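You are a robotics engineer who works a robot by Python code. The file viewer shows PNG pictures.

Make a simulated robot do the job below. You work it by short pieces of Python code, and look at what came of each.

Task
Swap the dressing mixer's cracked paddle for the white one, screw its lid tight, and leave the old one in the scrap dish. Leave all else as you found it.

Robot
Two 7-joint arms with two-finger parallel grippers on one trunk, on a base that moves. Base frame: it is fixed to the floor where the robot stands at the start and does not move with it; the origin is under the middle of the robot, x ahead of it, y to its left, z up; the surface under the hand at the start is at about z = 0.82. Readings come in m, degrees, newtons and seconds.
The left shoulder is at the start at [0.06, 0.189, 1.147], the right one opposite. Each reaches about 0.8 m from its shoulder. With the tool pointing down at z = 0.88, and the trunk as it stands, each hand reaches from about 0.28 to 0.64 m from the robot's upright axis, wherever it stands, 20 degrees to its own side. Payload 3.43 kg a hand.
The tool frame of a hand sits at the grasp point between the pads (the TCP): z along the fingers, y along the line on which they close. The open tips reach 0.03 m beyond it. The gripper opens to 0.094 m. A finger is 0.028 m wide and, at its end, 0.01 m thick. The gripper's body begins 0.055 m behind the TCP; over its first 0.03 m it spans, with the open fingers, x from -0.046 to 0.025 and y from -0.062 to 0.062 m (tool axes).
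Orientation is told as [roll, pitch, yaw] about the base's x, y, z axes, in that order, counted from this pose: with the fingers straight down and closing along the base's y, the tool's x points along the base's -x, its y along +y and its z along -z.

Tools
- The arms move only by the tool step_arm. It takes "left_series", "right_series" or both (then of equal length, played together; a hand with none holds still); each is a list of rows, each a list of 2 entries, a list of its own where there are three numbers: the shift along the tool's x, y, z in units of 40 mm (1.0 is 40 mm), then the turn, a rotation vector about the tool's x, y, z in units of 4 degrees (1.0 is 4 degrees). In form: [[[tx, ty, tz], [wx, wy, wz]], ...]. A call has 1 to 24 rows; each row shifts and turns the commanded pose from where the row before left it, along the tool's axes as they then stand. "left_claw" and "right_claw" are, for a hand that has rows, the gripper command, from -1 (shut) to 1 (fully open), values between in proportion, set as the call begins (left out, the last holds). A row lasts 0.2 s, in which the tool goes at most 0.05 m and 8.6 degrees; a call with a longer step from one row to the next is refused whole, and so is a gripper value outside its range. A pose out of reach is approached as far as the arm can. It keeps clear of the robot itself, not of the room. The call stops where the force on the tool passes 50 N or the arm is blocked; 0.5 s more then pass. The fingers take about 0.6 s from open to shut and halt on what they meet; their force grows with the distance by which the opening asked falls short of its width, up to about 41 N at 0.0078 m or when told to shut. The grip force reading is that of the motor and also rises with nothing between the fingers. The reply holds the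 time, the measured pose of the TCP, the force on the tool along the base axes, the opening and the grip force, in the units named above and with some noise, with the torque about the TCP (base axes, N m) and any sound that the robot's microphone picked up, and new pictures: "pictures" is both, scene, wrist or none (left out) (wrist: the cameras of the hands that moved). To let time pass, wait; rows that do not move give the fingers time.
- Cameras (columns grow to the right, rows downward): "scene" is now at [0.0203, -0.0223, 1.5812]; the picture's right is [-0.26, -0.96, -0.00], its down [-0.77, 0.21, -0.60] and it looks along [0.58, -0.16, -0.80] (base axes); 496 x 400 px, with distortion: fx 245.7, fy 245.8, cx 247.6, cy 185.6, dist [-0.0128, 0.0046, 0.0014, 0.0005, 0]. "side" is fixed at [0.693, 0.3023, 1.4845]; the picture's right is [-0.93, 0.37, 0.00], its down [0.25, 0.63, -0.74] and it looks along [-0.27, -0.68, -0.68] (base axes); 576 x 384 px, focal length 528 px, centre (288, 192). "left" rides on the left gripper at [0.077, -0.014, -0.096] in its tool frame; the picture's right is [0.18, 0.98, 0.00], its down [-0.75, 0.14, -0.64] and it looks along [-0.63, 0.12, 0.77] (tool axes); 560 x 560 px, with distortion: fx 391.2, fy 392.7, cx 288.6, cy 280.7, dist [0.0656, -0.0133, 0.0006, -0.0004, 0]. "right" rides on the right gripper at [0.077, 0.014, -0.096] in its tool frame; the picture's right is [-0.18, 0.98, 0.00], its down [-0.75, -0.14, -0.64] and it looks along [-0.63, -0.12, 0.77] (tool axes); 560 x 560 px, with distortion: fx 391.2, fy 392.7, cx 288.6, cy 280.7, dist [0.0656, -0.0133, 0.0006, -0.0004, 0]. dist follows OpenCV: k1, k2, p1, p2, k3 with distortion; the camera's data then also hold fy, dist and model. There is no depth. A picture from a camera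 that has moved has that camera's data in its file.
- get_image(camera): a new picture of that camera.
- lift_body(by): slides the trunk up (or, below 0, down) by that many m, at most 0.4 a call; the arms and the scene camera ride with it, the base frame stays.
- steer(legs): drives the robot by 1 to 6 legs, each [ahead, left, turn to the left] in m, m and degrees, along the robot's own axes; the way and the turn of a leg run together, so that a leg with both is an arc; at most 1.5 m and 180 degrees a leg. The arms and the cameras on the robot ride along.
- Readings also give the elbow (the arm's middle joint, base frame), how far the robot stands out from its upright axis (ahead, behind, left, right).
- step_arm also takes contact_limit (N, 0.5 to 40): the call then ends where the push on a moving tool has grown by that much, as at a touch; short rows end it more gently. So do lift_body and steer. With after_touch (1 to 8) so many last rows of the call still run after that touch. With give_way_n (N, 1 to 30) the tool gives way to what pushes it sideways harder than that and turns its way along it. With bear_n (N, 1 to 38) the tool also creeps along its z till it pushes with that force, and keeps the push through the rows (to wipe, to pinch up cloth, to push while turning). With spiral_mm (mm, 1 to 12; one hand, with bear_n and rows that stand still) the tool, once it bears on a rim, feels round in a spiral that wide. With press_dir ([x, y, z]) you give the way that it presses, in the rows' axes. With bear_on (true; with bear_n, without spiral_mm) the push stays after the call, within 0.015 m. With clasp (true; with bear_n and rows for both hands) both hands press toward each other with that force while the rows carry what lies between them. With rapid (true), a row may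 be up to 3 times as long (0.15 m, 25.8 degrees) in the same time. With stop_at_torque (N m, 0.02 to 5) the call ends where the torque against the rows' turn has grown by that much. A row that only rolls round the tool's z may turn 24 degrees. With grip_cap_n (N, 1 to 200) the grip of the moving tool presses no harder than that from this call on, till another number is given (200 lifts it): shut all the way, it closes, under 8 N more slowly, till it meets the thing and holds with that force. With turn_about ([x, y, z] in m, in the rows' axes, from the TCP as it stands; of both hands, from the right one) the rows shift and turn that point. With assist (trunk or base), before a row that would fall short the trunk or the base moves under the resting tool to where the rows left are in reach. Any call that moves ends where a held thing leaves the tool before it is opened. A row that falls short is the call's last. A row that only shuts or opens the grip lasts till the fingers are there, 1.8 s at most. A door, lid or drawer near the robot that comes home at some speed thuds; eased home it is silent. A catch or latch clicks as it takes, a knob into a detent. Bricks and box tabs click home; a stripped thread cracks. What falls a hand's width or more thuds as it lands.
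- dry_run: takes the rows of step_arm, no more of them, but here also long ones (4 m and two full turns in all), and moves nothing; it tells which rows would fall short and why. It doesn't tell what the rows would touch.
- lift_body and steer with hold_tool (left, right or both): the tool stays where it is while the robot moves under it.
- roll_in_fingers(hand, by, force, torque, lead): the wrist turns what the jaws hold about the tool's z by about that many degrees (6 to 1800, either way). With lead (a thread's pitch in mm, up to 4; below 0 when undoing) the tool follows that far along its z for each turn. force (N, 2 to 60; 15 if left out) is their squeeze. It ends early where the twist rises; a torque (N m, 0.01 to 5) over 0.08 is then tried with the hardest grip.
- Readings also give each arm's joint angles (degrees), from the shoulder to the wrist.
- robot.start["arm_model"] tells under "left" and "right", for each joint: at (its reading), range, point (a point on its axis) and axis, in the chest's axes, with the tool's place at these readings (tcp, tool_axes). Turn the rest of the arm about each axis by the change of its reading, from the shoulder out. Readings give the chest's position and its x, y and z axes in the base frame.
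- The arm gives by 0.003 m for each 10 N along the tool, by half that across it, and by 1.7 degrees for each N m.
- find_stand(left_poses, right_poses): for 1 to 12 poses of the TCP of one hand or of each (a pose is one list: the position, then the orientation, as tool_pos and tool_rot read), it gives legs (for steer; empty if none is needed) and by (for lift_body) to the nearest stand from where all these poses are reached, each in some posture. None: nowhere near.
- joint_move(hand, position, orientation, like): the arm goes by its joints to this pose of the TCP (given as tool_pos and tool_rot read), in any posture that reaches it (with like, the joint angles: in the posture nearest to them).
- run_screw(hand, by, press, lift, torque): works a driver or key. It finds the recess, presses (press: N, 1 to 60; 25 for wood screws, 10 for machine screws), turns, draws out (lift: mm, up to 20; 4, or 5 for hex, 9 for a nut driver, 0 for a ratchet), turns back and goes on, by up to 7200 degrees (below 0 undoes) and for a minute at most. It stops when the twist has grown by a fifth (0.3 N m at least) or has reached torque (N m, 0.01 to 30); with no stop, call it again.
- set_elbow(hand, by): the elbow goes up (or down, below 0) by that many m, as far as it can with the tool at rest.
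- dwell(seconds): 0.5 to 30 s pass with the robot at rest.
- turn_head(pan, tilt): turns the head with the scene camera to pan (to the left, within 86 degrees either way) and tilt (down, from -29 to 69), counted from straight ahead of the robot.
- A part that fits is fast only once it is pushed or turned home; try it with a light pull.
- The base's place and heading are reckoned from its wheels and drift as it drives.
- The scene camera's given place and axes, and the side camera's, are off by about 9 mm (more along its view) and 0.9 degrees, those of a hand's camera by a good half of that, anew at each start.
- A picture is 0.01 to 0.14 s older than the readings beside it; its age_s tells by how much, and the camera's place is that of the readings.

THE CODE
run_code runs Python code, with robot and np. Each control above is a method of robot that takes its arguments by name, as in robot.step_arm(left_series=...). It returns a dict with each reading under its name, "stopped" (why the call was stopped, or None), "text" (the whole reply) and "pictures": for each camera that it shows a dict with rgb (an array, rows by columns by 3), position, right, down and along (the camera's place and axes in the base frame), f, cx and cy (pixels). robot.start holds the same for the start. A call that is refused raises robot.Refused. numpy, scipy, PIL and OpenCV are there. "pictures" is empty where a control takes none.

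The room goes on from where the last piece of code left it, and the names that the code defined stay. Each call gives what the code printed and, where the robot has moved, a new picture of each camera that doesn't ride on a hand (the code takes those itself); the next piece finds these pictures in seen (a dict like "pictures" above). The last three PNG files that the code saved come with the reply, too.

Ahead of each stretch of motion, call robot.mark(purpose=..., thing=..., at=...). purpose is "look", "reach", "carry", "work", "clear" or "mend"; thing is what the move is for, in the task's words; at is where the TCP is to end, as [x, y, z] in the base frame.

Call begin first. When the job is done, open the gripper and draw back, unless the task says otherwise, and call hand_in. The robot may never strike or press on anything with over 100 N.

Request:
begin()

```text
The code runs in /workdir/runs/start0.
t: 0.0
left_tool_pos: [0.4104, 0.0444, 1.1005]
left_tool_rot: [0.0, 0.1, 0.0]
left_ft_force: [0.0, 0.4, -0.2]
left_moment: [-0.01, -0.01, 0.02]
left_opening: 0.0939
left_grasp_force: 0.1
left_joint angles: [-22.2, 15.3, 8.3, 101.4, 0.0, 55.0, 22.2]
left_elbow: [0.187, 0.1377, 1.4336]
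right_tool_pos: [0.3305, -0.25, 1.0811]
right_tool_rot: [0.0, 0.2, 0.1]
right_ft_force: [0.0, 0.5, -0.5]
right_moment: [0.02, -0.03, -0.04]
right_opening: 0.0938
right_grasp_force: 0.0
right_joint angles: [12.4, -2.3, 14.2, 123.1, 0.0, 45.0, -12.4]
right_elbow: [0.1186, -0.201, 1.4526]
trunk travel left (down, up): [-0.719, 0.271]
robot x, y, heading: [0.0004, 0.0002, -0.1]
stands out: [0.462, 0.23, 0.274, 0.311]
chest position: [0.0007, -0.0006, 1.1464]
chest axes: [[1.0, 0.0, -0.001], [0.0, 1.0, 0.0005], [0.001, -0.0005, 1.0]]
head pan, tilt: [-15.3, 53.2]
at 0 s; pictures: scene, side
```

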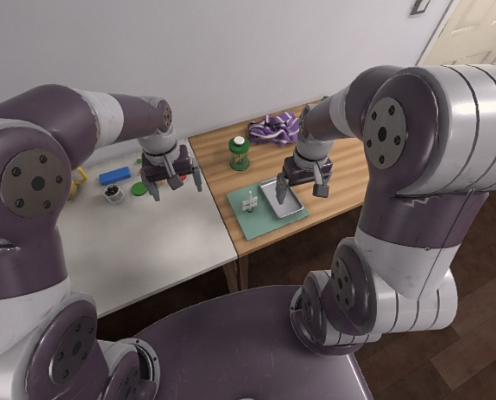

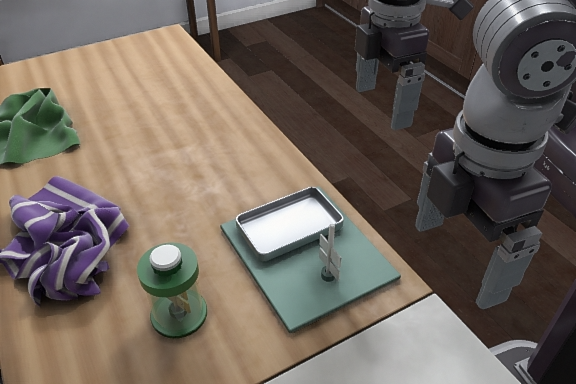

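```python
import cv2, json
from PIL import Image
print(robot.start.keys())
print(robot.start['arm_model'])
P={}
for c in ['scene','side','left','right']:
    r=robot.get_image(camera=c)
    p=r['pictures'][c]
    P[c]=p
    print(c,{k:v for k,v in p.items() if k!='rgb'})
    Image.fromarray(p['rgb']).save(f'{c}0.png')
def crop(p,box,s,name):
    im=Image.fromarray(p['rgb']).crop(box)
    im=im.resize((im.width*s,im.height*s),Image.BICUBIC); im.save(name)
crop(P['side'],(120,170,420,350),4,'c1.png')
```

```text
dict_keys(['stopped', 'text', 't', 'left_tool_pos', 'left_tool_rot', 'left_ft_force', 'left_moment', 'left_opening', 'left_grasp_force', 'left_joint angles', 'left_elbow', 'right_tool_pos', 'right_tool_rot', 'right_ft_force', 'right_moment', 'right_opening', 'right_grasp_force', 'right_joint angles', 'right_elbow', 'trunk travel left (down, up)', 'robot x, y, heading', 'stands out', 'chest position', 'chest axes', 'head pan, tilt', 'pictures', 'arm_model'])
{'left': {'at': [-22.24, 15.27, 8.27, 101.45, 0.0, 55.01, 22.25], 'range': [[-129.0, 129.0], [-18.0, 155.0], [-26.0, 95.0], [2.0, 147.0], [-164.0, 164.0], [-115.0, 55.0], [-172.0, 172.0]], 'point': [[0.0589, 0.1894, -0.0996], [0.0588, 0.1894, 0.0004], [0.0974, 0.1737, 0.1536], [0.1853, 0.1377, 0.2854], [0.2694, 0.1033, 0.2643], [0.409, 0.0462, 0.159], [0.4091, 0.0462, 0.089]], 'axis': [[-0.001, 0.0005, 1.0], [0.3785, 0.9256, -0.0001], [0.3785, 0.9256, -0.0001], [0.3785, 0.9256, -0.0001], [-0.7589, 0.3104, 0.5725], [0.3786, 0.9256, 0.0], [-0.0011, 0.0005, 1.0]], 'slides': [False, False, False, False, False, False, False], 'tcp': [0.4092, 0.0461, -0.046], 'tool_axes': [[-1.0, 0.0, -0.0011], [0.0, 1.0, -0.0005], [0.0011, -0.0005, -1.0]]}, 'right': {'at': [12.43, -2.3, 14.25, 123.1, -0.01, 44.95, -12.42], 'range':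 [[-129.0, 129.0], [-18.0, 155.0], [-26.0, 95.0], [2.0, 147.0], [-164.0, 164.0], [-115.0, 55.0], [-172.0, 172.0]], 'point': [[0.0589, -0.1883, -0.0994], [0.0588, -0.1882, 0.0006], [0.0524, -0.1868, 0.1592], [0.1175, -0.2011, 0.3074], [0.2012, -0.2196, 0.2707], [0.3283, -0.2476, 0.1407], [0.3283, -0.2476, 0.0707]], 'axis': [[0.001, -0.0005, -1.0], [0.2152, 0.9766, -0.0003], [0.2152, 0.9766, -0.0003], [0.2152, 0.9766, -0.0003], [0.6907, -0.1524, -0.7069], [0.2151, 0.9766, -0.0003], [0.001, -0.0006, -1.0]], 'slides': [False, False, False, False, False, False, False], 'tcp': [0.3285, -0.2477, -0.0643], 'tool_axes': [[-1.0, 0.0, -0.001], [0.0, 1.0, -0.0006], [0.001, -0.0006, -1.0]]}}
scene {'position': array([ 0.0203, -0.0223,  1.5812]), 'right': array([-2.639e-01, -9.645e-01, -2.000e-04]), 'down': array([-0.7733,  0.2117, -0.5977]), 'along': array([ 0.5765, -0.1576, -0.8017]), 'f': 245.7, 'cx': 247.6, 'cy': 185.6, 'fy': 245.8, 'dist': array([-0.0128,  0.0046,  0.0014,  0.0005,  0.    ]), 'model': 'radial', 'age_s': 0.019}
side {'position': array([0.693 , 0.3023, 1.4845]), 'right': array([-0.9302,  0.3671,  0.    ]), 'down': array([ 0.2485,  0.6297, -0.736 ]), 'along': array([-0.2702, -0.6846, -0.677 ]), 'f': 527.5, 'cx': 288.0, 'cy': 192.0, 'age_s': 0.066}
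left {'position': array([0.3338, 0.031 , 1.1975]), 'right': array([-1.836e-01,  9.830e-01, -1.000e-04]), 'down': array([0.754 , 0.1409, 0.6417]), 'along': array([ 0.6307,  0.1177, -0.767 ]), 'f': 391.2, 'cx': 288.6, 'cy': 280.7, 'fy': 392.7, 'dist': array([ 0.0656, -0.0133,  0.0006, -0.0004,  0.    ]), 'model': 'radial', 'age_s': 0.03}
right {'position': array([ 0.2555, -0.2353,  1.1781]), 'right': array([ 1.843e-01,  9.829e-01, -7.000e-04]), 'down': array([ 0.7546, -0.1411,  0.6409]), 'along': array([ 0.6297, -0.1187, -0.7677]), 'f': 391.2, 'cx': 288.6, 'cy': 280.7, 'fy': 392.7, 'dist': array([ 0.0656, -0.0133,  0.0006, -0.0004,  0.    ]), 'model': 'radial', 'age_s': 0.048}
at 0 s; pictures: left0.png, right0.png, c1.png
```

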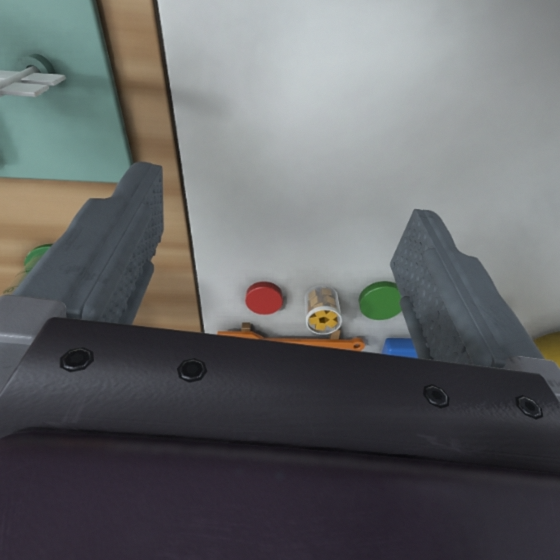

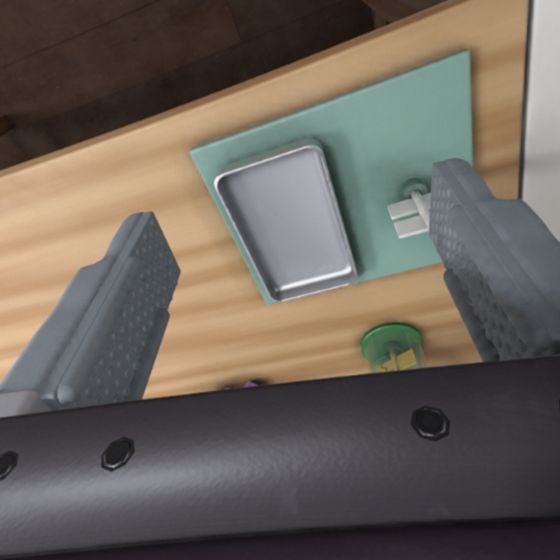

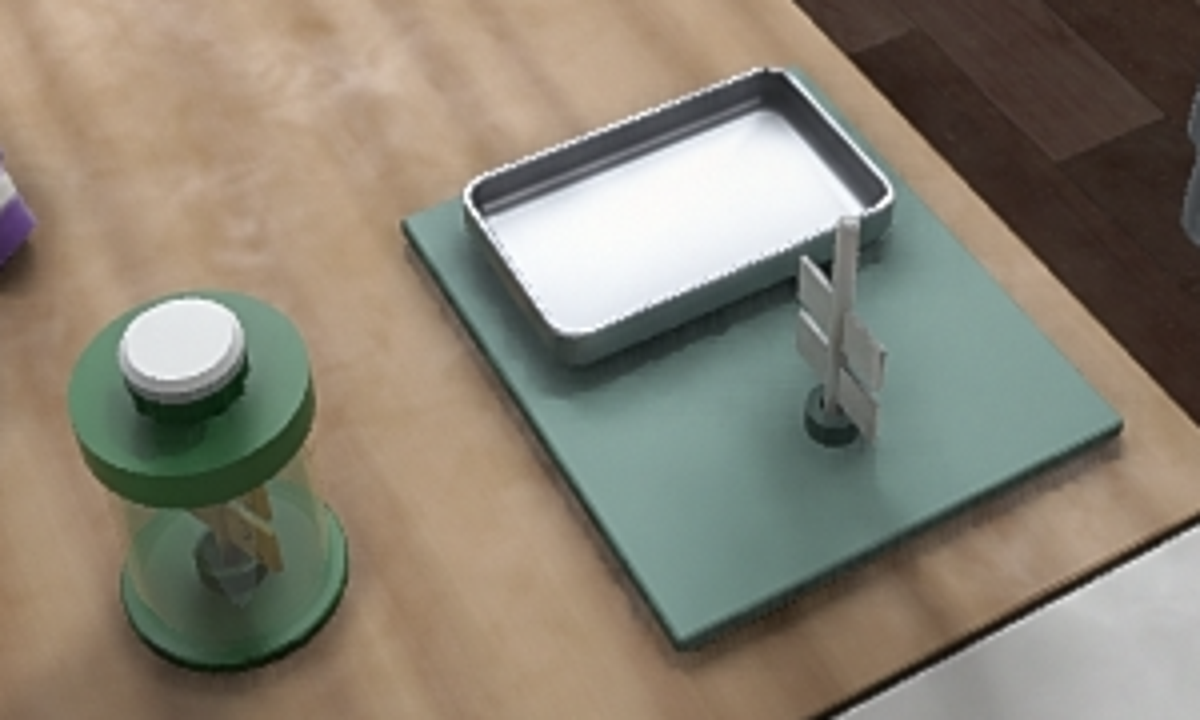

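```python
def grab(c,n=4):
    ims=[]
    for i in range(n):
        p=robot.get_image(camera=c)['pictures'][c]; ims.append(p['rgb'].astype(float))
    p=dict(p); p['rgb']=np.clip(np.mean(ims,0),0,255).astype(np.uint8); return p
def crop(p,box,s,name,grid=10,gamma=1.0):
    a=p['rgb']
    if gamma!=1: a=(255*(a/255.)**gamma).astype(np.uint8)
    im=Image.fromarray(a).crop(box)
    im=np.array(im.resize((im.width*s,im.height*s),Image.BICUBIC))
    if grid:
        for u in range((box[0]//grid+1)*grid,box[2],grid):
            x=int((u-box[0]+0.5)*s); cv2.line(im,(x,0),(x,8),(255,0,0),1); cv2.putText(im,str(u),(x-12,20),0,0.4,(255,0,0),1)
        for v in range((box[1]//grid+1)*grid,box[3],grid):
            y=int((v-box[1]+0.5)*s); cv2.line(im,(0,y),(8,y),(255,0,0),1); cv2.putText(im,str(v),(10,y+4),0,0.4,(255,0,0),1)
    Image.fromarray(im).save(name)
for c in P: P[c]=grab(c,6)
crop(P['side'],(120,230,230,345),9,'c1.png')
crop(P['side'],(295,210,370,295),12,'c2.png')
crop(P['scene'],(215,125,320,245),9,'c3.png')
```

```text
at 0 s; pictures: c1.png, c2.png, c3.png
```

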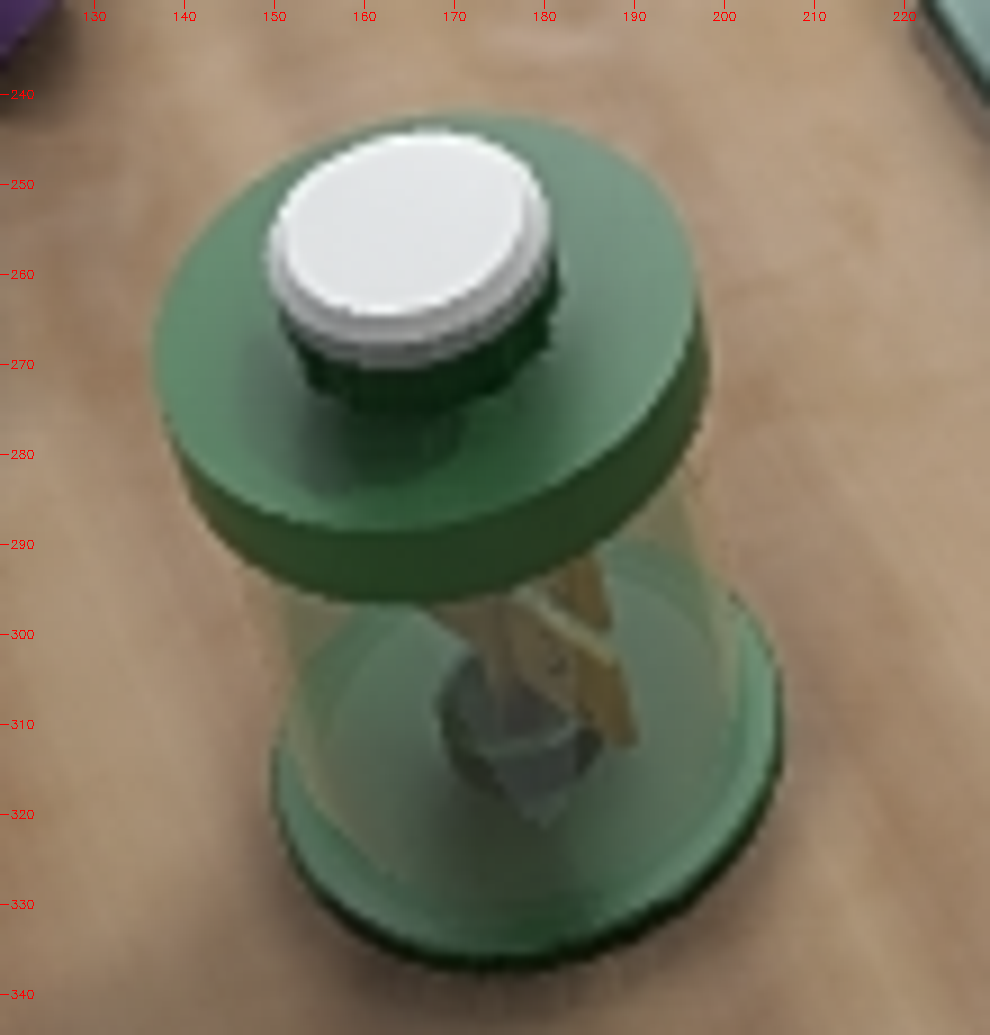

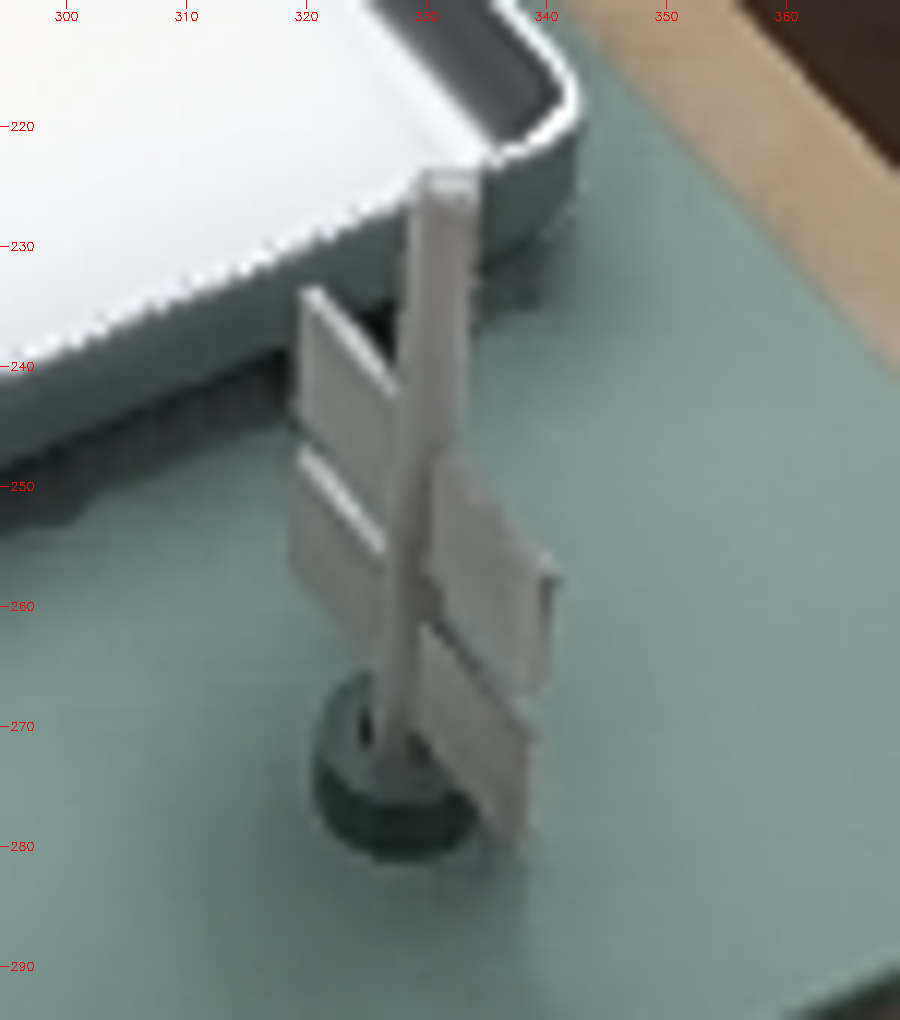

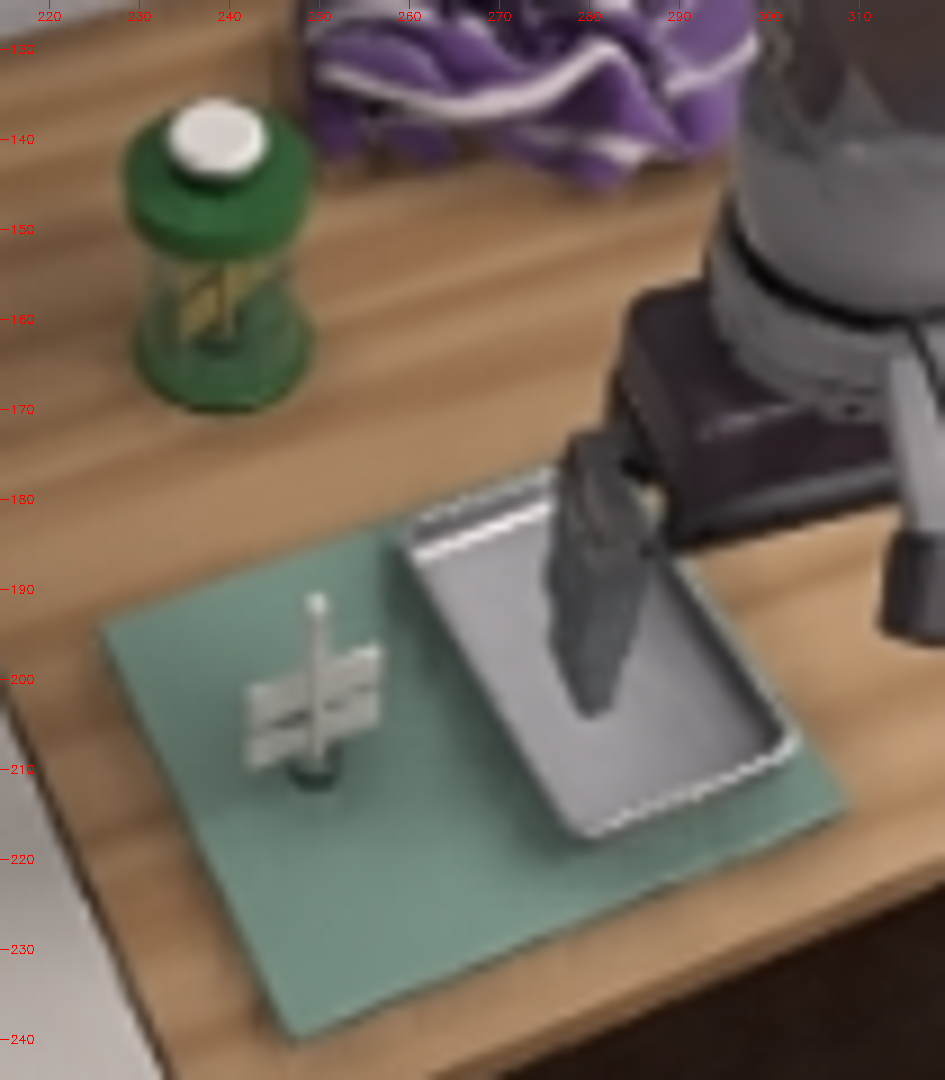

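```python
crop(P['right'],(340,140,480,385),4,'c1.png',grid=20)
crop(P['left'],(0,30,140,290),4,'c2.png',grid=20)
crop(P['side'],(210,175,410,340),5,'c3.png')
def Kd(p):
    K=np.array([[p['f'],0,p['cx']],[0,p.get('fy',p['f']),p['cy']],[0,0,1.]])
    return K,np.array(p.get('dist',np.zeros(5)),float)
def Rc(p): return np.array([p['right'],p['down'],p['along']]).T
def ray(p,uv):
    K,d=Kd(p); x=cv2.undistortPoints(np.array([[uv]],float),K,d)[0,0]
    v=Rc(p)@np.array([x[0],x[1],1]); return np.array(p['position']),v/np.linalg.norm(v)
def proj(p,X):
    K,d=Kd(p); Xc=(np.atleast_2d(X)-p['position'])@Rc(p)
    return cv2.projectPoints(Xc.astype(float),np.zeros(3),np.zeros(3),K,d)[0][:,0].squeeze()
def onz(p,uv,z):
    o,v=ray(p,uv); return o+v*(z-o[2])/v[2]
def tri(*obs):
    A=np.zeros((3,3));b=np.zeros(3)
    for p,uv in obs:
        o,v=ray(p,uv); M=np.eye(3)-np.outer(v,v); A+=M;b+=M@o
    X=np.linalg.solve(A,b); return X.round(4),[np.round(proj(p,X)-uv,1) for p,uv in obs]
np.set_printoptions(precision=4,suppress=True,linewidth=160)
print('knob',tri((P['side'],(165,254.5)),(P['scene'],(238.5,139.5))))
print('ptop',tri((P['side'],(331.8,224.8)),(P['scene'],(249.7,191.4))))
print('holder',tri((P['side'],(327.5,271)),(P['scene'],(249.5,208.5)),(P['right'],(415,188)),(P['left'],(35,67))))
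print('matc',tri((P['side'],(290.5,329.5)),(P['scene'],(225.7,194.3)),(P['left'],(134,183))))
print('matc2',tri((P['side'],(400.5,275.5)),(P['scene'],(247.5,239.8)),(P['right'],(470,50))))
```

```text
knob (array([ 0.676 , -0.1682,  0.965 ]), [array([1. , 1.1]), array([ 0.3, -0.4])])
ptop (array([ 0.4489, -0.1473,  0.954 ]), [array([0.8, 0.8]), array([ 0.3, -0.4])])
holder (array([ 0.4465, -0.1506,  0.8459]), [array([1.6, 1.6]), array([1.4, 0.9]), array([1.8, 5.1]), array([0.4, 1.8])])
matc (array([ 0.536 , -0.0829,  0.839 ]), [array([ 0.8, -0.1]), array([0.8, 0. ]), array([2.8, 2.1])])
matc2 (array([ 0.3425, -0.1117,  0.8359]), [array([-0.1,  0.1]), array([0.5, 0.5]), array([1.8, 2.2])])
at 0 s; pictures: c1.png, c2.png, c3.png
```

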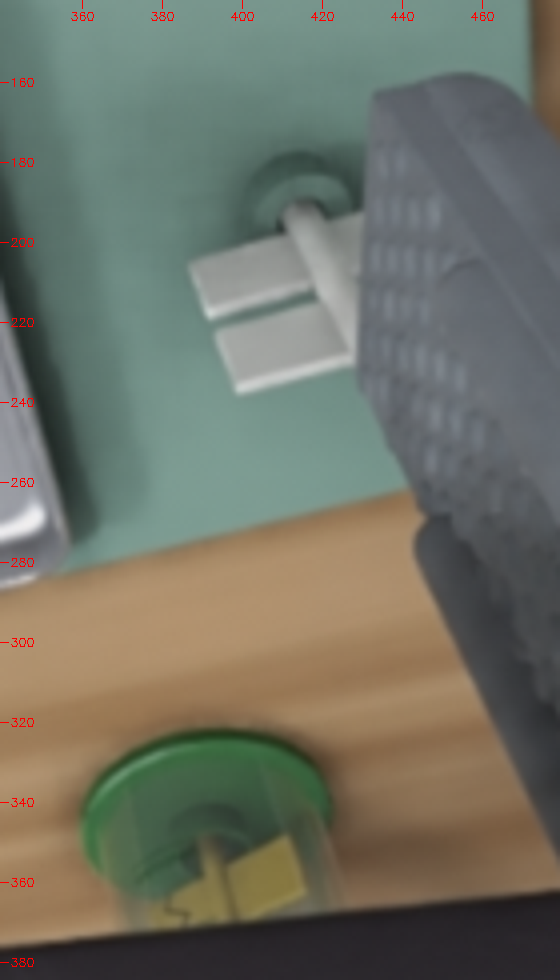

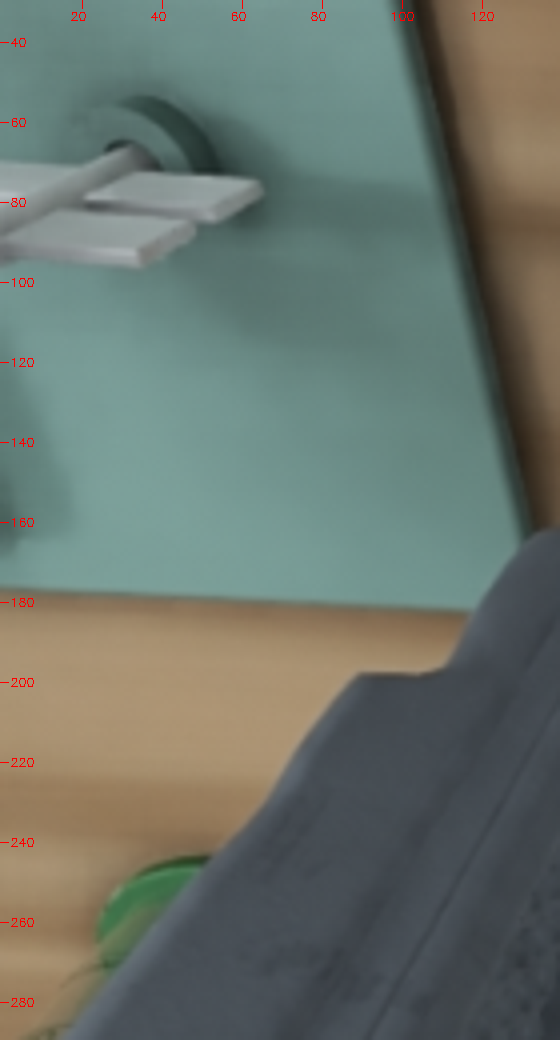

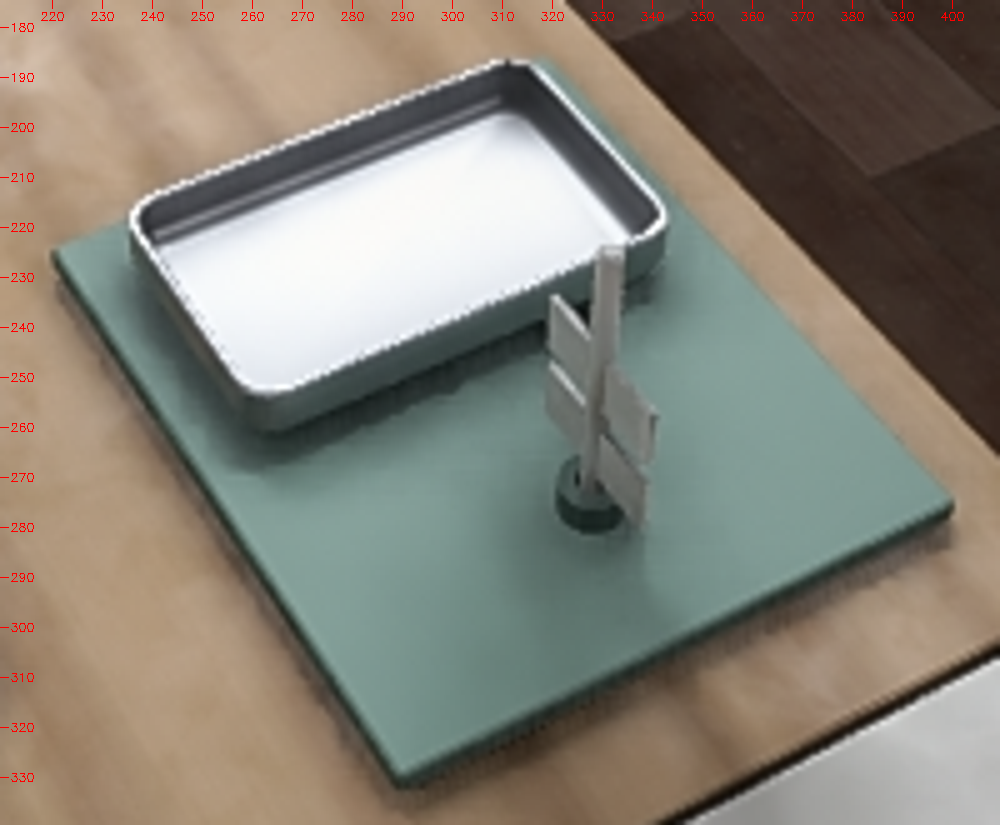

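```python
from scipy.spatial.transform import Rotation as Rot, Slerp
from scipy.optimize import least_squares
R0=np.diag([-1.,1,-1])
def rpy2R(r): return Rot.from_euler('xyz',r,degrees=True).as_matrix()@R0
def R2rpy(R): return Rot.from_matrix(R@R0.T).as_euler('xyz',degrees=True)
for z in (0.15,0.25,0.35): print('base edge',onz(P['side'],(492,349),z),onz(P['side'],(520,342),z))
for n,uv in dict(red=(264,298),jar=(323,300),green=(380,300),blue=(400,346),orange=(230,335)).items(): print(n,onz(P['left'],uv,0.835))
print('small jar top',tri((P['left'],(324,321)),(P['scene'],(111,190))))
print('edge',onz(P['scene'],(238,256),0.83),onz(P['side'],(434,293),0.83),onz(P['side'],(182,26),0.83))
for uv in [(128,228),(100,290),(60,180),(40,303)]: print('cloth',onz(P['side'],uv,0.84))
for uv in [(236,216),(261,255),(345,219),(313,185)]: print('dish',onz(P['side'],uv,0.858))
def sideR(head,tilt):
    h=np.radians(head);t=np.radians(tilt)
    z=np.array([np.cos(h)*np.cos(t),np.sin(h)*np.cos(t),-np.sin(t)])
    x=np.array([np.cos(h)*np.sin(t),np.sin(h)*np.sin(t),np.cos(t)])
    return np.array([x,np.cross(z,x),z]).T
for head in (-45,-60,-75):
    print(head,robot.find_stand(left_poses=[[0.67,-0.16,0.88]+list(R2rpy(sideR(head,12)))],right_poses=[[0.676,-0.168,0.95,0,0,0],[0.676,-0.168,1.09,0,0,0],[0.447,-0.15,0.95,0,0,0]])['text'])
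crop(P['side'],(340,0,576,384),3,'c1.png',grid=20,gamma=0.7)
crop(P['scene'],(60,90,400,330),3,'c2.png',grid=20,gamma=0.7)
```

```text
base edge [-0.135  -0.2267  0.15  ] [-0.2235 -0.2158  0.15  ]
base edge [-0.073  -0.1871  0.25  ] [-0.1548 -0.177   0.25  ]
base edge [-0.0109 -0.1474  0.35  ] [-0.0861 -0.1381  0.35  ]
red [0.6652 0.0615 0.835 ]
jar [0.6549 0.135  0.835 ]
green [0.6417 0.2052 0.835 ]
blue [0.7194 0.2608 0.835 ]
orange [0.7409 0.0258 0.835 ]
small jar top (array([-0.1446, -0.1146,  1.725 ]), [array([ -5.4, -17.1]), array([-28.7, -31.7])])
edge [ 0.3024 -0.068   0.83  ] [ 0.3088 -0.0677  0.83  ] [ 0.4557 -1.1033  0.83  ]
cloth [ 0.7186 -0.365   0.84  ]
cloth [ 0.7781 -0.2509  0.84  ]
cloth [ 0.8162 -0.5348  0.84  ]
cloth [ 0.863  -0.2592  0.84  ]
dish [ 0.5456 -0.308   0.858 ]
dish [ 0.535  -0.2122  0.858 ]
dish [ 0.3792 -0.2348  0.858 ]
dish [ 0.3948 -0.332   0.858 ]
-45 legs: [[0.3, 0.225, 0.0]]
by: 0.0
-60 legs: None
by: None
-75 legs: [[0.3, 0.225, 0.0]]
by: 0.0
at 0 s; pictures: scene, side, c1.png, c2.png
```

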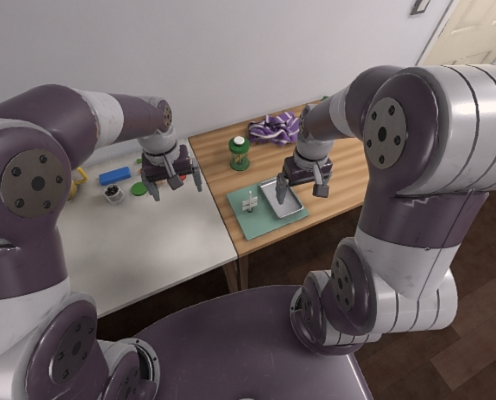

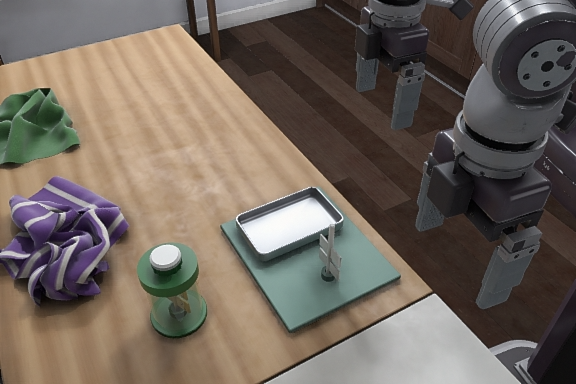

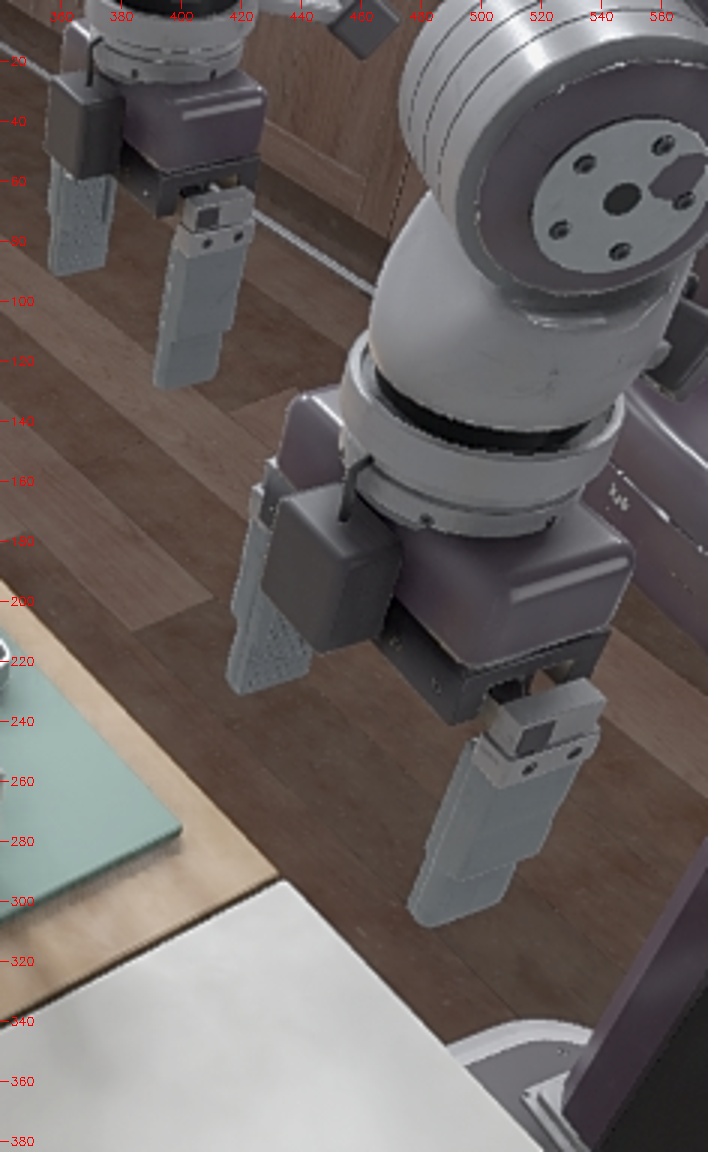

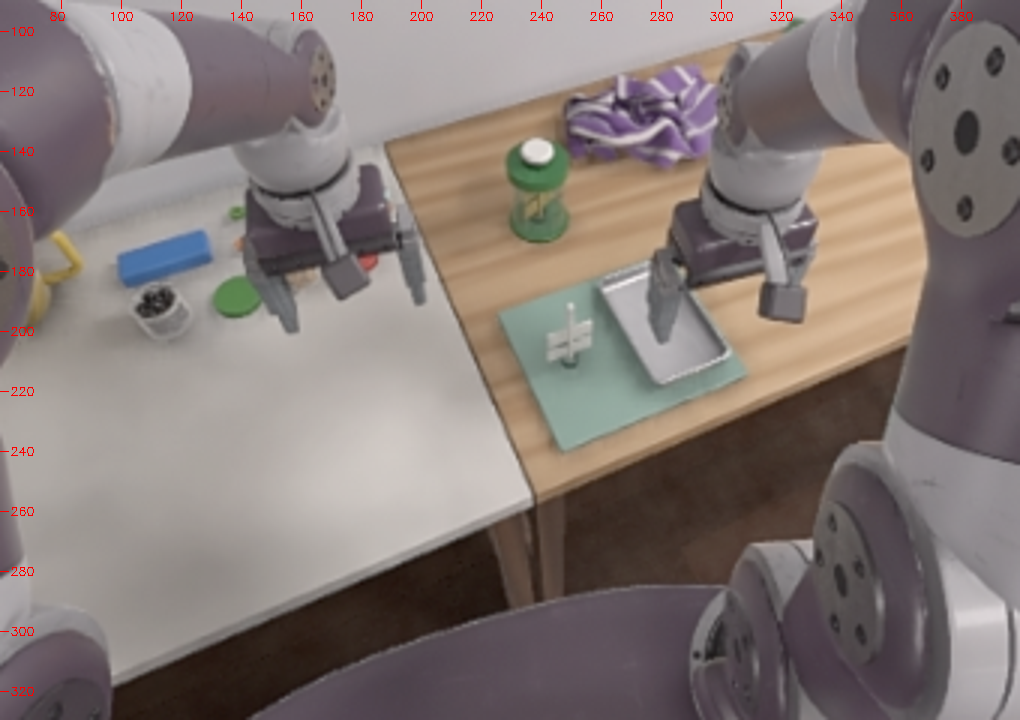

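```python
for x in (0.62,0.64,0.66,0.676,0.69,0.71,0.73):
    print(x,robot.find_stand(right_poses=[[x,-0.168,0.95,0,0,0]])['text'].replace('\n',' '),'|',robot.find_stand(right_poses=[[x,-0.168,0.95,0,0,0],[x,-0.168,1.08,0,0,0]])['text'].replace('\n',' '))
crop(P['right'],(330,0,470,60),6,'c1.png',grid=10,gamma=0.6)
crop(P['scene'],(205,240,275,300),12,'c2.png',grid=10,gamma=0.6)
crop(P['side'],(480,290,576,384),9,'c3.png',grid=10,gamma=0.7)
```

```text
0.62 legs: [[0.0, 0.0, 30.0]] by: 0.0 | legs: [[0.225, 0.225, 0.0]] by: 0.0
0.64 legs: [[0.15, 0.225, 0.0]] by: 0.0 | legs: [[0.225, 0.225, 0.0]] by: 0.0
0.66 legs: [[0.225, 0.225, 0.0]] by: 0.0 | legs: [[0.225, 0.225, 0.0]] by: 0.1
0.676 legs: [[0.225, 0.225, 0.0]] by: 0.0 | legs: [[0.225, 0.225, 0.0]] by: 0.1
0.69 legs: [[0.225, 0.225, 0.0]] by: 0.0 | legs: [[0.225, 0.225, 0.0]] by: 0.1
0.71 legs: [[0.225, 0.225, 0.0]] by: 0.0 | legs: [[0.3, 0.225, 0.0]] by: 0.0
0.73 legs: [[0.3, 0.225, 0.0]] by: 0.0 | legs: [[0.3, 0.225, 0.0]] by: 0.0
at 0 s; pictures: scene, side, c1.png, c2.png, c3.png
```

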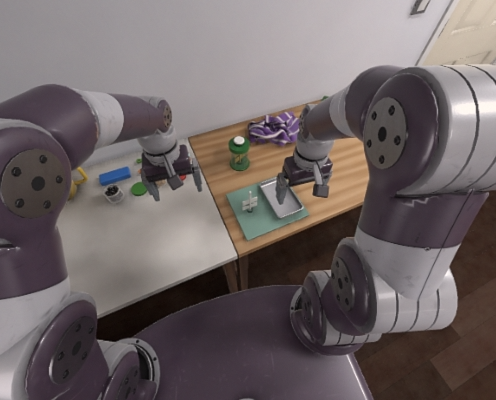

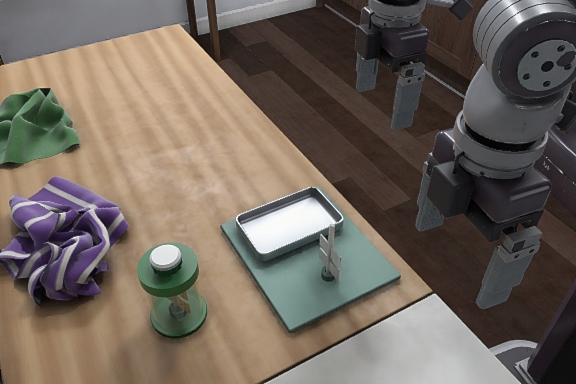

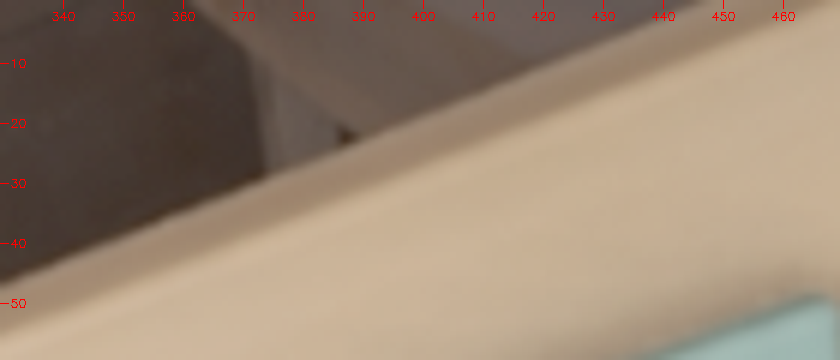

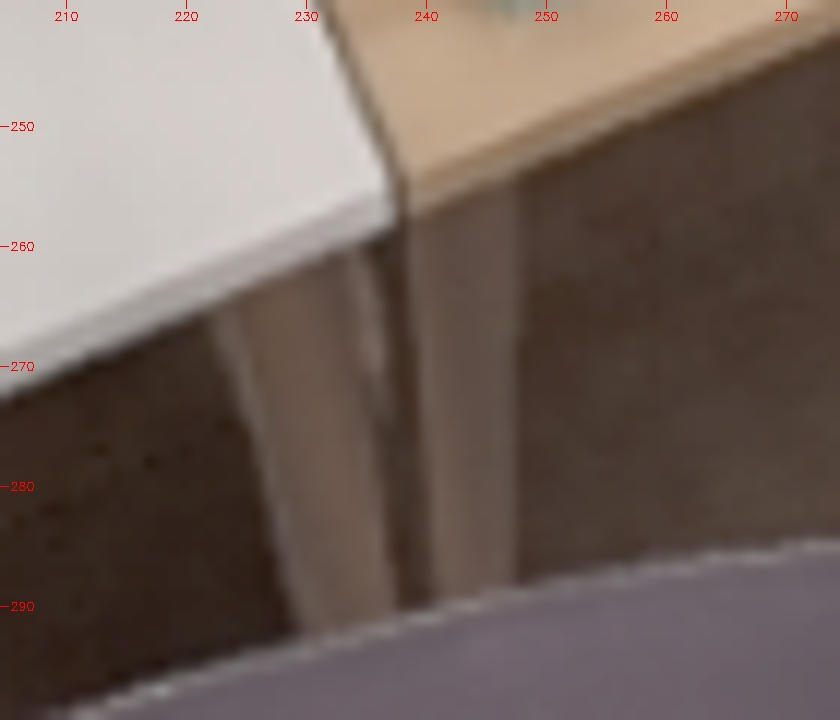

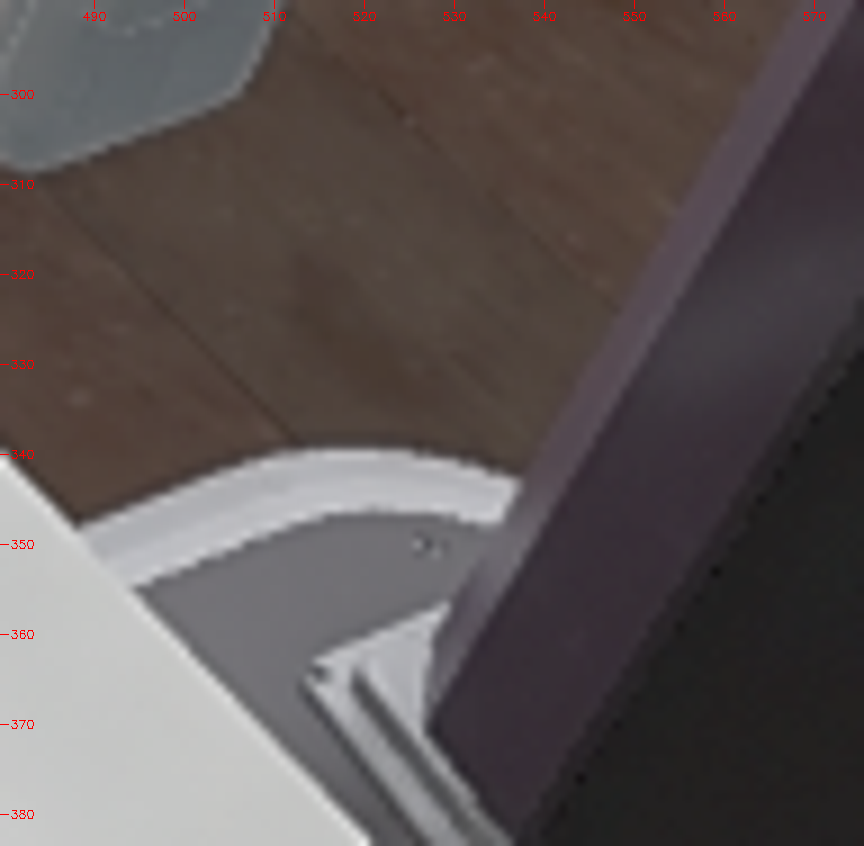

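```python
def fs(**k): return robot.find_stand(**k)['text'].replace('\n',' ')
for x in (0.54,0.56,0.58,0.60,0.62,0.66):
    print(x,fs(right_poses=[[x,-0.189,0.9,0,0,0]],left_poses=[[x,0.189,0.9,0,0,0]]))
for x in (0.62,0.676):
    print('left top',x,fs(left_poses=[[x,-0.168,0.95,0,0,0]]))
for z in (0.7,0.5,0.3,0.1):
    print(z,onz(P['scene'],(239,258),z),onz(P['scene'],(240.5,290),z),onz(P['scene'],(247.5,288),z),onz(P['right'],(362,0),z),onz(P['right'],(388,22),z))
AM=robot.start['arm_model']
def fk(h,q,chest=np.array([0,0,1.1464]),head=0):
    m=AM[h]; R=np.eye(3); t=np.zeros(3); pts=[]
    for i in range(7):
        p=np.array(m['point'][i]); a=np.array(m['axis'][i]); a=a/np.linalg.norm(a)
        pts.append(R@p+t)
        Ri=Rot.from_rotvec(a*np.radians(q[i]-m['at'][i])).as_matrix()
        t=t+R@(p-Ri@p); R=R@Ri
    H=Rot.from_euler('z',head,degrees=True).as_matrix()
    return H@(R@np.array(m['tcp'])+t)+chest, H@R@np.array(m['tool_axes']).T, np.array(pts)@H.T+chest
def ik(h,p,R,q0,chest,head=0,w=2e-5):
    rg=np.array(AM[h]['range']); q0=np.clip(q0,rg[:,0]+.5,rg[:,1]-.5)
    def f(q):
        pp,RR,_=fk(h,q,chest,head)
        return np.r_[pp-p,0.2*Rot.from_matrix(RR@R.T).as_rotvec(),w*(q-q0)]
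    s=least_squares(f,q0,bounds=(rg[:,0],rg[:,1]),x_scale=30)
    return s.x,np.linalg.norm(s.fun[:6])
for ch in ([0.08,0,1.30],[0.1,0,1.27]):
  ch=np.array(ch)
  for z in (0.95,1.03,1.08):
    q,e=ik('right',np.array([0.676,-0.168,z]),R0,AM['right']['at'],ch); print(ch,'R',z,q.round(),round(e,4))
  for head in (-45,-60,-75):
    for q0 in ([-25,60,30,60,-50,-60,-140],[-25,60,30,60,50,-60,140],[-25,60,30,60,130,50,40]):
        q,e=ik('left',np.array([0.67,-0.16,0.88]),sideR(head,12),q0,ch); print(ch,'L',head,q.round(),round(e,4))
```

```text
0.54 legs: [] by: 0.0
0.56 legs: [[0.15, 0.225, 0.0]] by: 0.0
0.58 legs: [[0.15, 0.225, 0.0]] by: 0.0
0.6 legs: [[0.15, 0.225, 0.0]] by: 0.0
0.62 legs: [[0.15, 0.225, 0.0]] by: 0.0
0.66 legs: [[0.225, 0.225, 0.0]] by: 0.0
left top 0.62 legs: [[0.15, -0.375, 0.0]] by: 0.0
left top 0.676 legs: [[0.15, -0.375, 0.0]] by: 0.0
0.7 [ 0.343  -0.0777  0.7   ] [ 0.2336 -0.0554  0.7   ] [ 0.2336 -0.0801  0.7   ] [ 0.3103 -0.1728  0.7   ] [ 0.333  -0.1481  0.7   ]
0.5 [ 0.4162 -0.0902  0.5   ] [ 0.2821 -0.0629  0.5   ] [ 0.282  -0.0932  0.5   ] [ 0.3332 -0.1466  0.5   ] [ 0.3654 -0.1116  0.5   ]
0.3 [ 0.4894 -0.1028  0.3   ] [ 0.3305 -0.0704  0.3   ] [ 0.3304 -0.1063  0.3   ] [ 0.3562 -0.1204  0.3   ] [ 0.3978 -0.0751  0.3   ]
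0.1 [ 0.5627 -0.1154  0.1   ] [ 0.3789 -0.0779  0.1   ] [ 0.3789 -0.1194  0.1   ] [ 0.3791 -0.0943  0.1   ] [ 0.4302 -0.0386  0.1   ]
[0.08 0.   1.3 ] R 0.95 [-2. 80.  2. 52.  0. 46.  2.] 0.0
[0.08 0.   1.3 ] R 1.03 [-2. 68.  3. 60.  0. 50.  2.] 0.0
[0.08 0.   1.3 ] R 1.08 [-2. 62.  2. 62.  0. 54.  2.] 0.0
[0.08 0.   1.3 ] L -45 [ -28.  111.    9.   27.  -23.  -48. -168.] 0.0
[0.08 0.   1.3 ] L -45 [-33. 116. -12.  51.  -5. -53. 172.] 0.0414
[0.08 0.   1.3 ] L -45 [-28. 111.  10.  27. 157.  47.  12.] 0.0
[0.08 0.   1.3 ] L -60 [ -22.  129.  -12.   20.  -55.  -46. -145.] 0.0045
[0.08 0.   1.3 ] L -60 [-28. 112. -12.  60. -22. -57. 172.] 0.0673
[0.08 0.   1.3 ] L -60 [-22. 129. -12.  20. 125.  46.  35.] 0.0045
[0.08 0.   1.3 ] L -75 [ -19.  127.  -12.   20.  -73.  -52. -136.] 0.0277
[0.08 0.   1.3 ] L -75 [-24. 110. -12.  63. -38. -60. 172.] 0.092
[0.08 0.   1.3 ] L -75 [-19. 127. -12.  20. 107.  52.  44.] 0.0277
[0.1  0.   1.27] R 0.95 [-2. 70.  6. 63.  0. 42.  2.] 0.0
[0.1  0.   1.27] R 1.03 [-2. 59.  6. 68.  0. 48.  2.] 0.0
[0.1  0.   1.27] R 1.08 [-2. 54.  4. 69.  0. 53.  2.] 0.0
[0.1  0.   1.27] L -45 [ -29.   93.   27.   35.  -19.  -54. -172.] 0.0
[0.1  0.   1.27] L -45 [-33. 107. -12.  69.  -7. -61. 172.] 0.0372
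[0.1  0.   1.27] L -45 [-29.  93.  25.  38. 161.  55.   8.] 0.0
[0.1  0.   1.27] L -60 [ -23.  100.   17.   33.  -46.  -55. -159.] 0.0
[0.1  0.   1.27] L -60 [-28. 106. -12.  72. -25. -63. 172.] 0.0575
[0.1  0.   1.27] L -60 [-23. 100.  18.  32. 134.  55.  22.] 0.0
[0.1  0.   1.27] L -75 [ -19.  125.  -12.   20.  -75.  -57. -134.] 0.0022
[0.1  0.   1.27] L -75 [-24. 105. -12.  72. -40. -64. 172.] 0.0797
[0.1  0.   1.27] L -75 [-19. 129. -12.  10. 102.  55.  52.] 0.0039
at 0 s; pictures: scene, side
```

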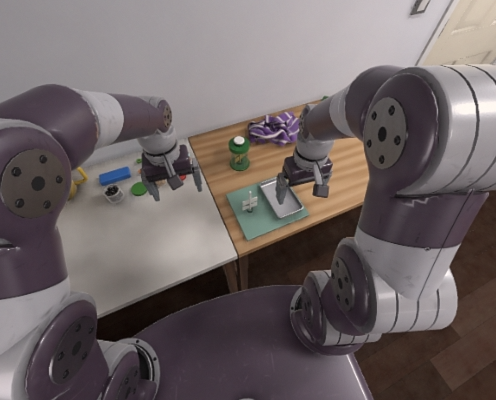

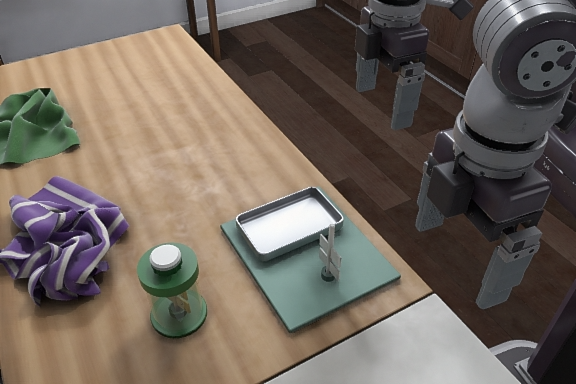

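```python
def c2p(box,s,pts): return [(box[0]+x/s-0.5,box[1]+y/s-0.5) for x,y in pts]
B=(120,230)
lidtop=c2p(B,9,[(152,345),(185,265),(260,185),(350,130),(470,108),(580,130),(660,190),(700,275),(680,370),(620,440),(530,497),(400,530),(280,510),(190,445)])
lidbot=c2p(B,9,[(215,525),(290,585),(400,605),(520,585),(620,530),(690,445)])
basebot=c2p(B,9,[(300,880),(380,948),(500,972),(620,945),(720,880),(775,790)])
knobtop=c2p(B,9,[(285,240),(320,175),(430,133),(505,165),(527,215),(490,280),(385,316),(310,290)])
knobrim=c2p(B,9,[(272,290),(310,345),(400,370),(490,338),(548,265)])
knobbot=c2p(B,9,[(310,390),(400,420),(490,398),(550,340)])
def circ(pts):
    pts=np.array(pts)[:,:2]; A=np.c_[2*pts,np.ones(len(pts))]; s=np.linalg.lstsq(A,(pts**2).sum(1),rcond=None)[0]
    return s[:2],np.sqrt(s[2]+s[:2]@s[:2])
for n,pts,zs in [('base',basebot,(0.82,0.83)),('lidtop',lidtop,(0.93,0.94,0.95)),('lidbot',lidbot,(0.915,0.925,0.935)),('knobtop',knobtop,(0.955,0.965,0.975)),('knobrim',knobrim,(0.95,0.96)),('knobbot',knobbot,(0.94,0.95))]:
    for z in zs: print(n,z,*circ([onz(P['side'],uv,z) for uv in pts]))
rb=c2p((340,140),4,[(82,820),(105,770),(150,742),(220,728),(280,742),(318,772),(332,805)])
for z in (0.82,0.83): print('rbase',z,*circ([onz(P['right'],uv,z) for uv in rb]))
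for ch in ([0.16,-0.385,1.25],[0.18,-0.385,1.22]):
  ch=np.array(ch)
  for p in ([0.676,-0.168,0.95],[0.676,-0.168,1.10],[0.447,-0.15,0.95],[0.447,-0.15,1.05],[0.42,-0.27,0.9]):
    q,e=ik('left',np.array(p),R0,AM['left']['at'],ch); print(ch,'L',p,q.round(),round(e,4))
  for head in (45,60,75):
    for q0 in ([-25,60,30,60,-50,-60,-140],[-25,60,30,60,50,-60,140]):
        q,e=ik('right',np.array([0.67,-0.178,0.88]),sideR(head,12),q0,ch); print(ch,'R',head,q.round(),round(e,4))
```

```text
base 0.82 [ 0.6769 -0.1822] 0.04195435811932244
base 0.83 [ 0.6771 -0.1749] 0.041322990803765024
lidtop 0.93 [ 0.6763 -0.1845] 0.04021185650202956
lidtop 0.94 [ 0.6766 -0.1757] 0.03948666522155874
lidtop 0.95 [ 0.6769 -0.1669] 0.03876147394108724
lidbot 0.915 [ 0.6767 -0.1809] 0.039305605800713836
lidbot 0.925 [ 0.677  -0.1724] 0.03861542835031652
lidbot 0.935 [ 0.6773 -0.1639] 0.03792525089990616
knobtop 0.955 [ 0.6768 -0.1801] 0.017324863592123135
knobtop 0.965 [ 0.6771 -0.171 ] 0.016997670700848014
knobtop 0.975 [ 0.6774 -0.1618] 0.016670477809598006
knobrim 0.95 [ 0.6774 -0.1772] 0.02002315010888391
knobrim 0.96 [ 0.6777 -0.1682] 0.019648535513777158
knobbot 0.94 [ 0.6775 -0.176 ] 0.020234545293313075
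knobbot 0.95 [ 0.6778 -0.1672] 0.01986292829984152
rbase 0.82 [ 0.6835 -0.1747] 0.041540792953478754
rbase 0.83 [ 0.6715 -0.1764] 0.040380759640071484
[ 0.16  -0.385  1.25 ] L [0.676, -0.168, 0.95] [ 3. 54. 15. 80. -0. 31. -3.] 0.0
[ 0.16  -0.385  1.25 ] L [0.676, -0.168, 1.1] [ 3. 37. 10. 86. -0. 48. -3.] 0.0
[ 0.16  -0.385  1.25 ] L [0.447, -0.15, 0.95] [ 11.  23.  44. 118.   0.  -5. -12.] 0.0
[ 0.16  -0.385  1.25 ] L [0.447, -0.15, 1.05] [ 11.   6.  32. 130.  -0.  12. -11.] 0.0
[ 0.16  -0.385  1.25 ] L [0.42, -0.27, 0.9] [-20.  31.  51. 112.   0. -13.  20.] 0.0
[ 0.16  -0.385  1.25 ] R 45 [ -38.   80.   64.    2.  -12.  -44. -172.] 0.0067
[ 0.16  -0.385  1.25 ] R 45 [-43.  80.  64.   2.   5. -44. 172.] 0.0244
[ 0.16  -0.385  1.25 ] R 60 [ -32.   86.   30.   44.  -32.  -60. -169.] 0.0
[ 0.16  -0.385  1.25 ] R 60 [-36. 101. -12.  81. -19. -68. 172.] 0.0427
[ 0.16  -0.385  1.25 ] R 75 [ -27.   93.   21.   38.  -57.  -61. -156.] 0.0
[ 0.16  -0.385  1.25 ] R 75 [-31. 101. -12.  80. -36. -68. 172.] 0.0606
[ 0.18  -0.385  1.22 ] L [0.676, -0.168, 0.95] [ 4. 46. 17. 87. -0. 30. -4.] 0.0
[ 0.18  -0.385  1.22 ] L [0.676, -0.168, 1.1] [ 4. 31. 10. 90. -0. 49. -4.] 0.0
[ 0.18  -0.385  1.22 ] L [0.447, -0.15, 0.95] [ 12.  15.  43. 125.   0.  -4. -13.] 0.0001
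[ 0.18  -0.385  1.22 ] L [0.447, -0.15, 1.05] [ 12.  -1.  28. 136.  -0.  17. -12.] 0.0
[ 0.18  -0.385  1.22 ] L [0.42, -0.27, 0.9] [-22.  22.  52. 118.   0. -13.  22.] 0.0
[ 0.18  -0.385  1.22 ] R 45 [ -40.   67.   77.    2.  -11.  -45. -172.] 0.01
[ 0.18  -0.385  1.22 ] R 45 [-45.  67.  78.   2.   6. -44. 172.] 0.0215
[ 0.18  -0.385  1.22 ] R 60 [ -34.   75.   36.   53.  -29.  -64. -172.] 0.0
[ 0.18  -0.385  1.22 ] R 60 [-36.  96. -12.  90. -20. -72. 172.] 0.0369
[ 0.18  -0.385  1.22 ] R 75 [ -28.   80.   30.   47.  -53.  -63. -162.] 0.0
[ 0.18  -0.385  1.22 ] R 75 [-31.  96. -12.  89. -37. -71. 172.] 0.0518
at 0 s; pictures: none, as the robot has not moved
```

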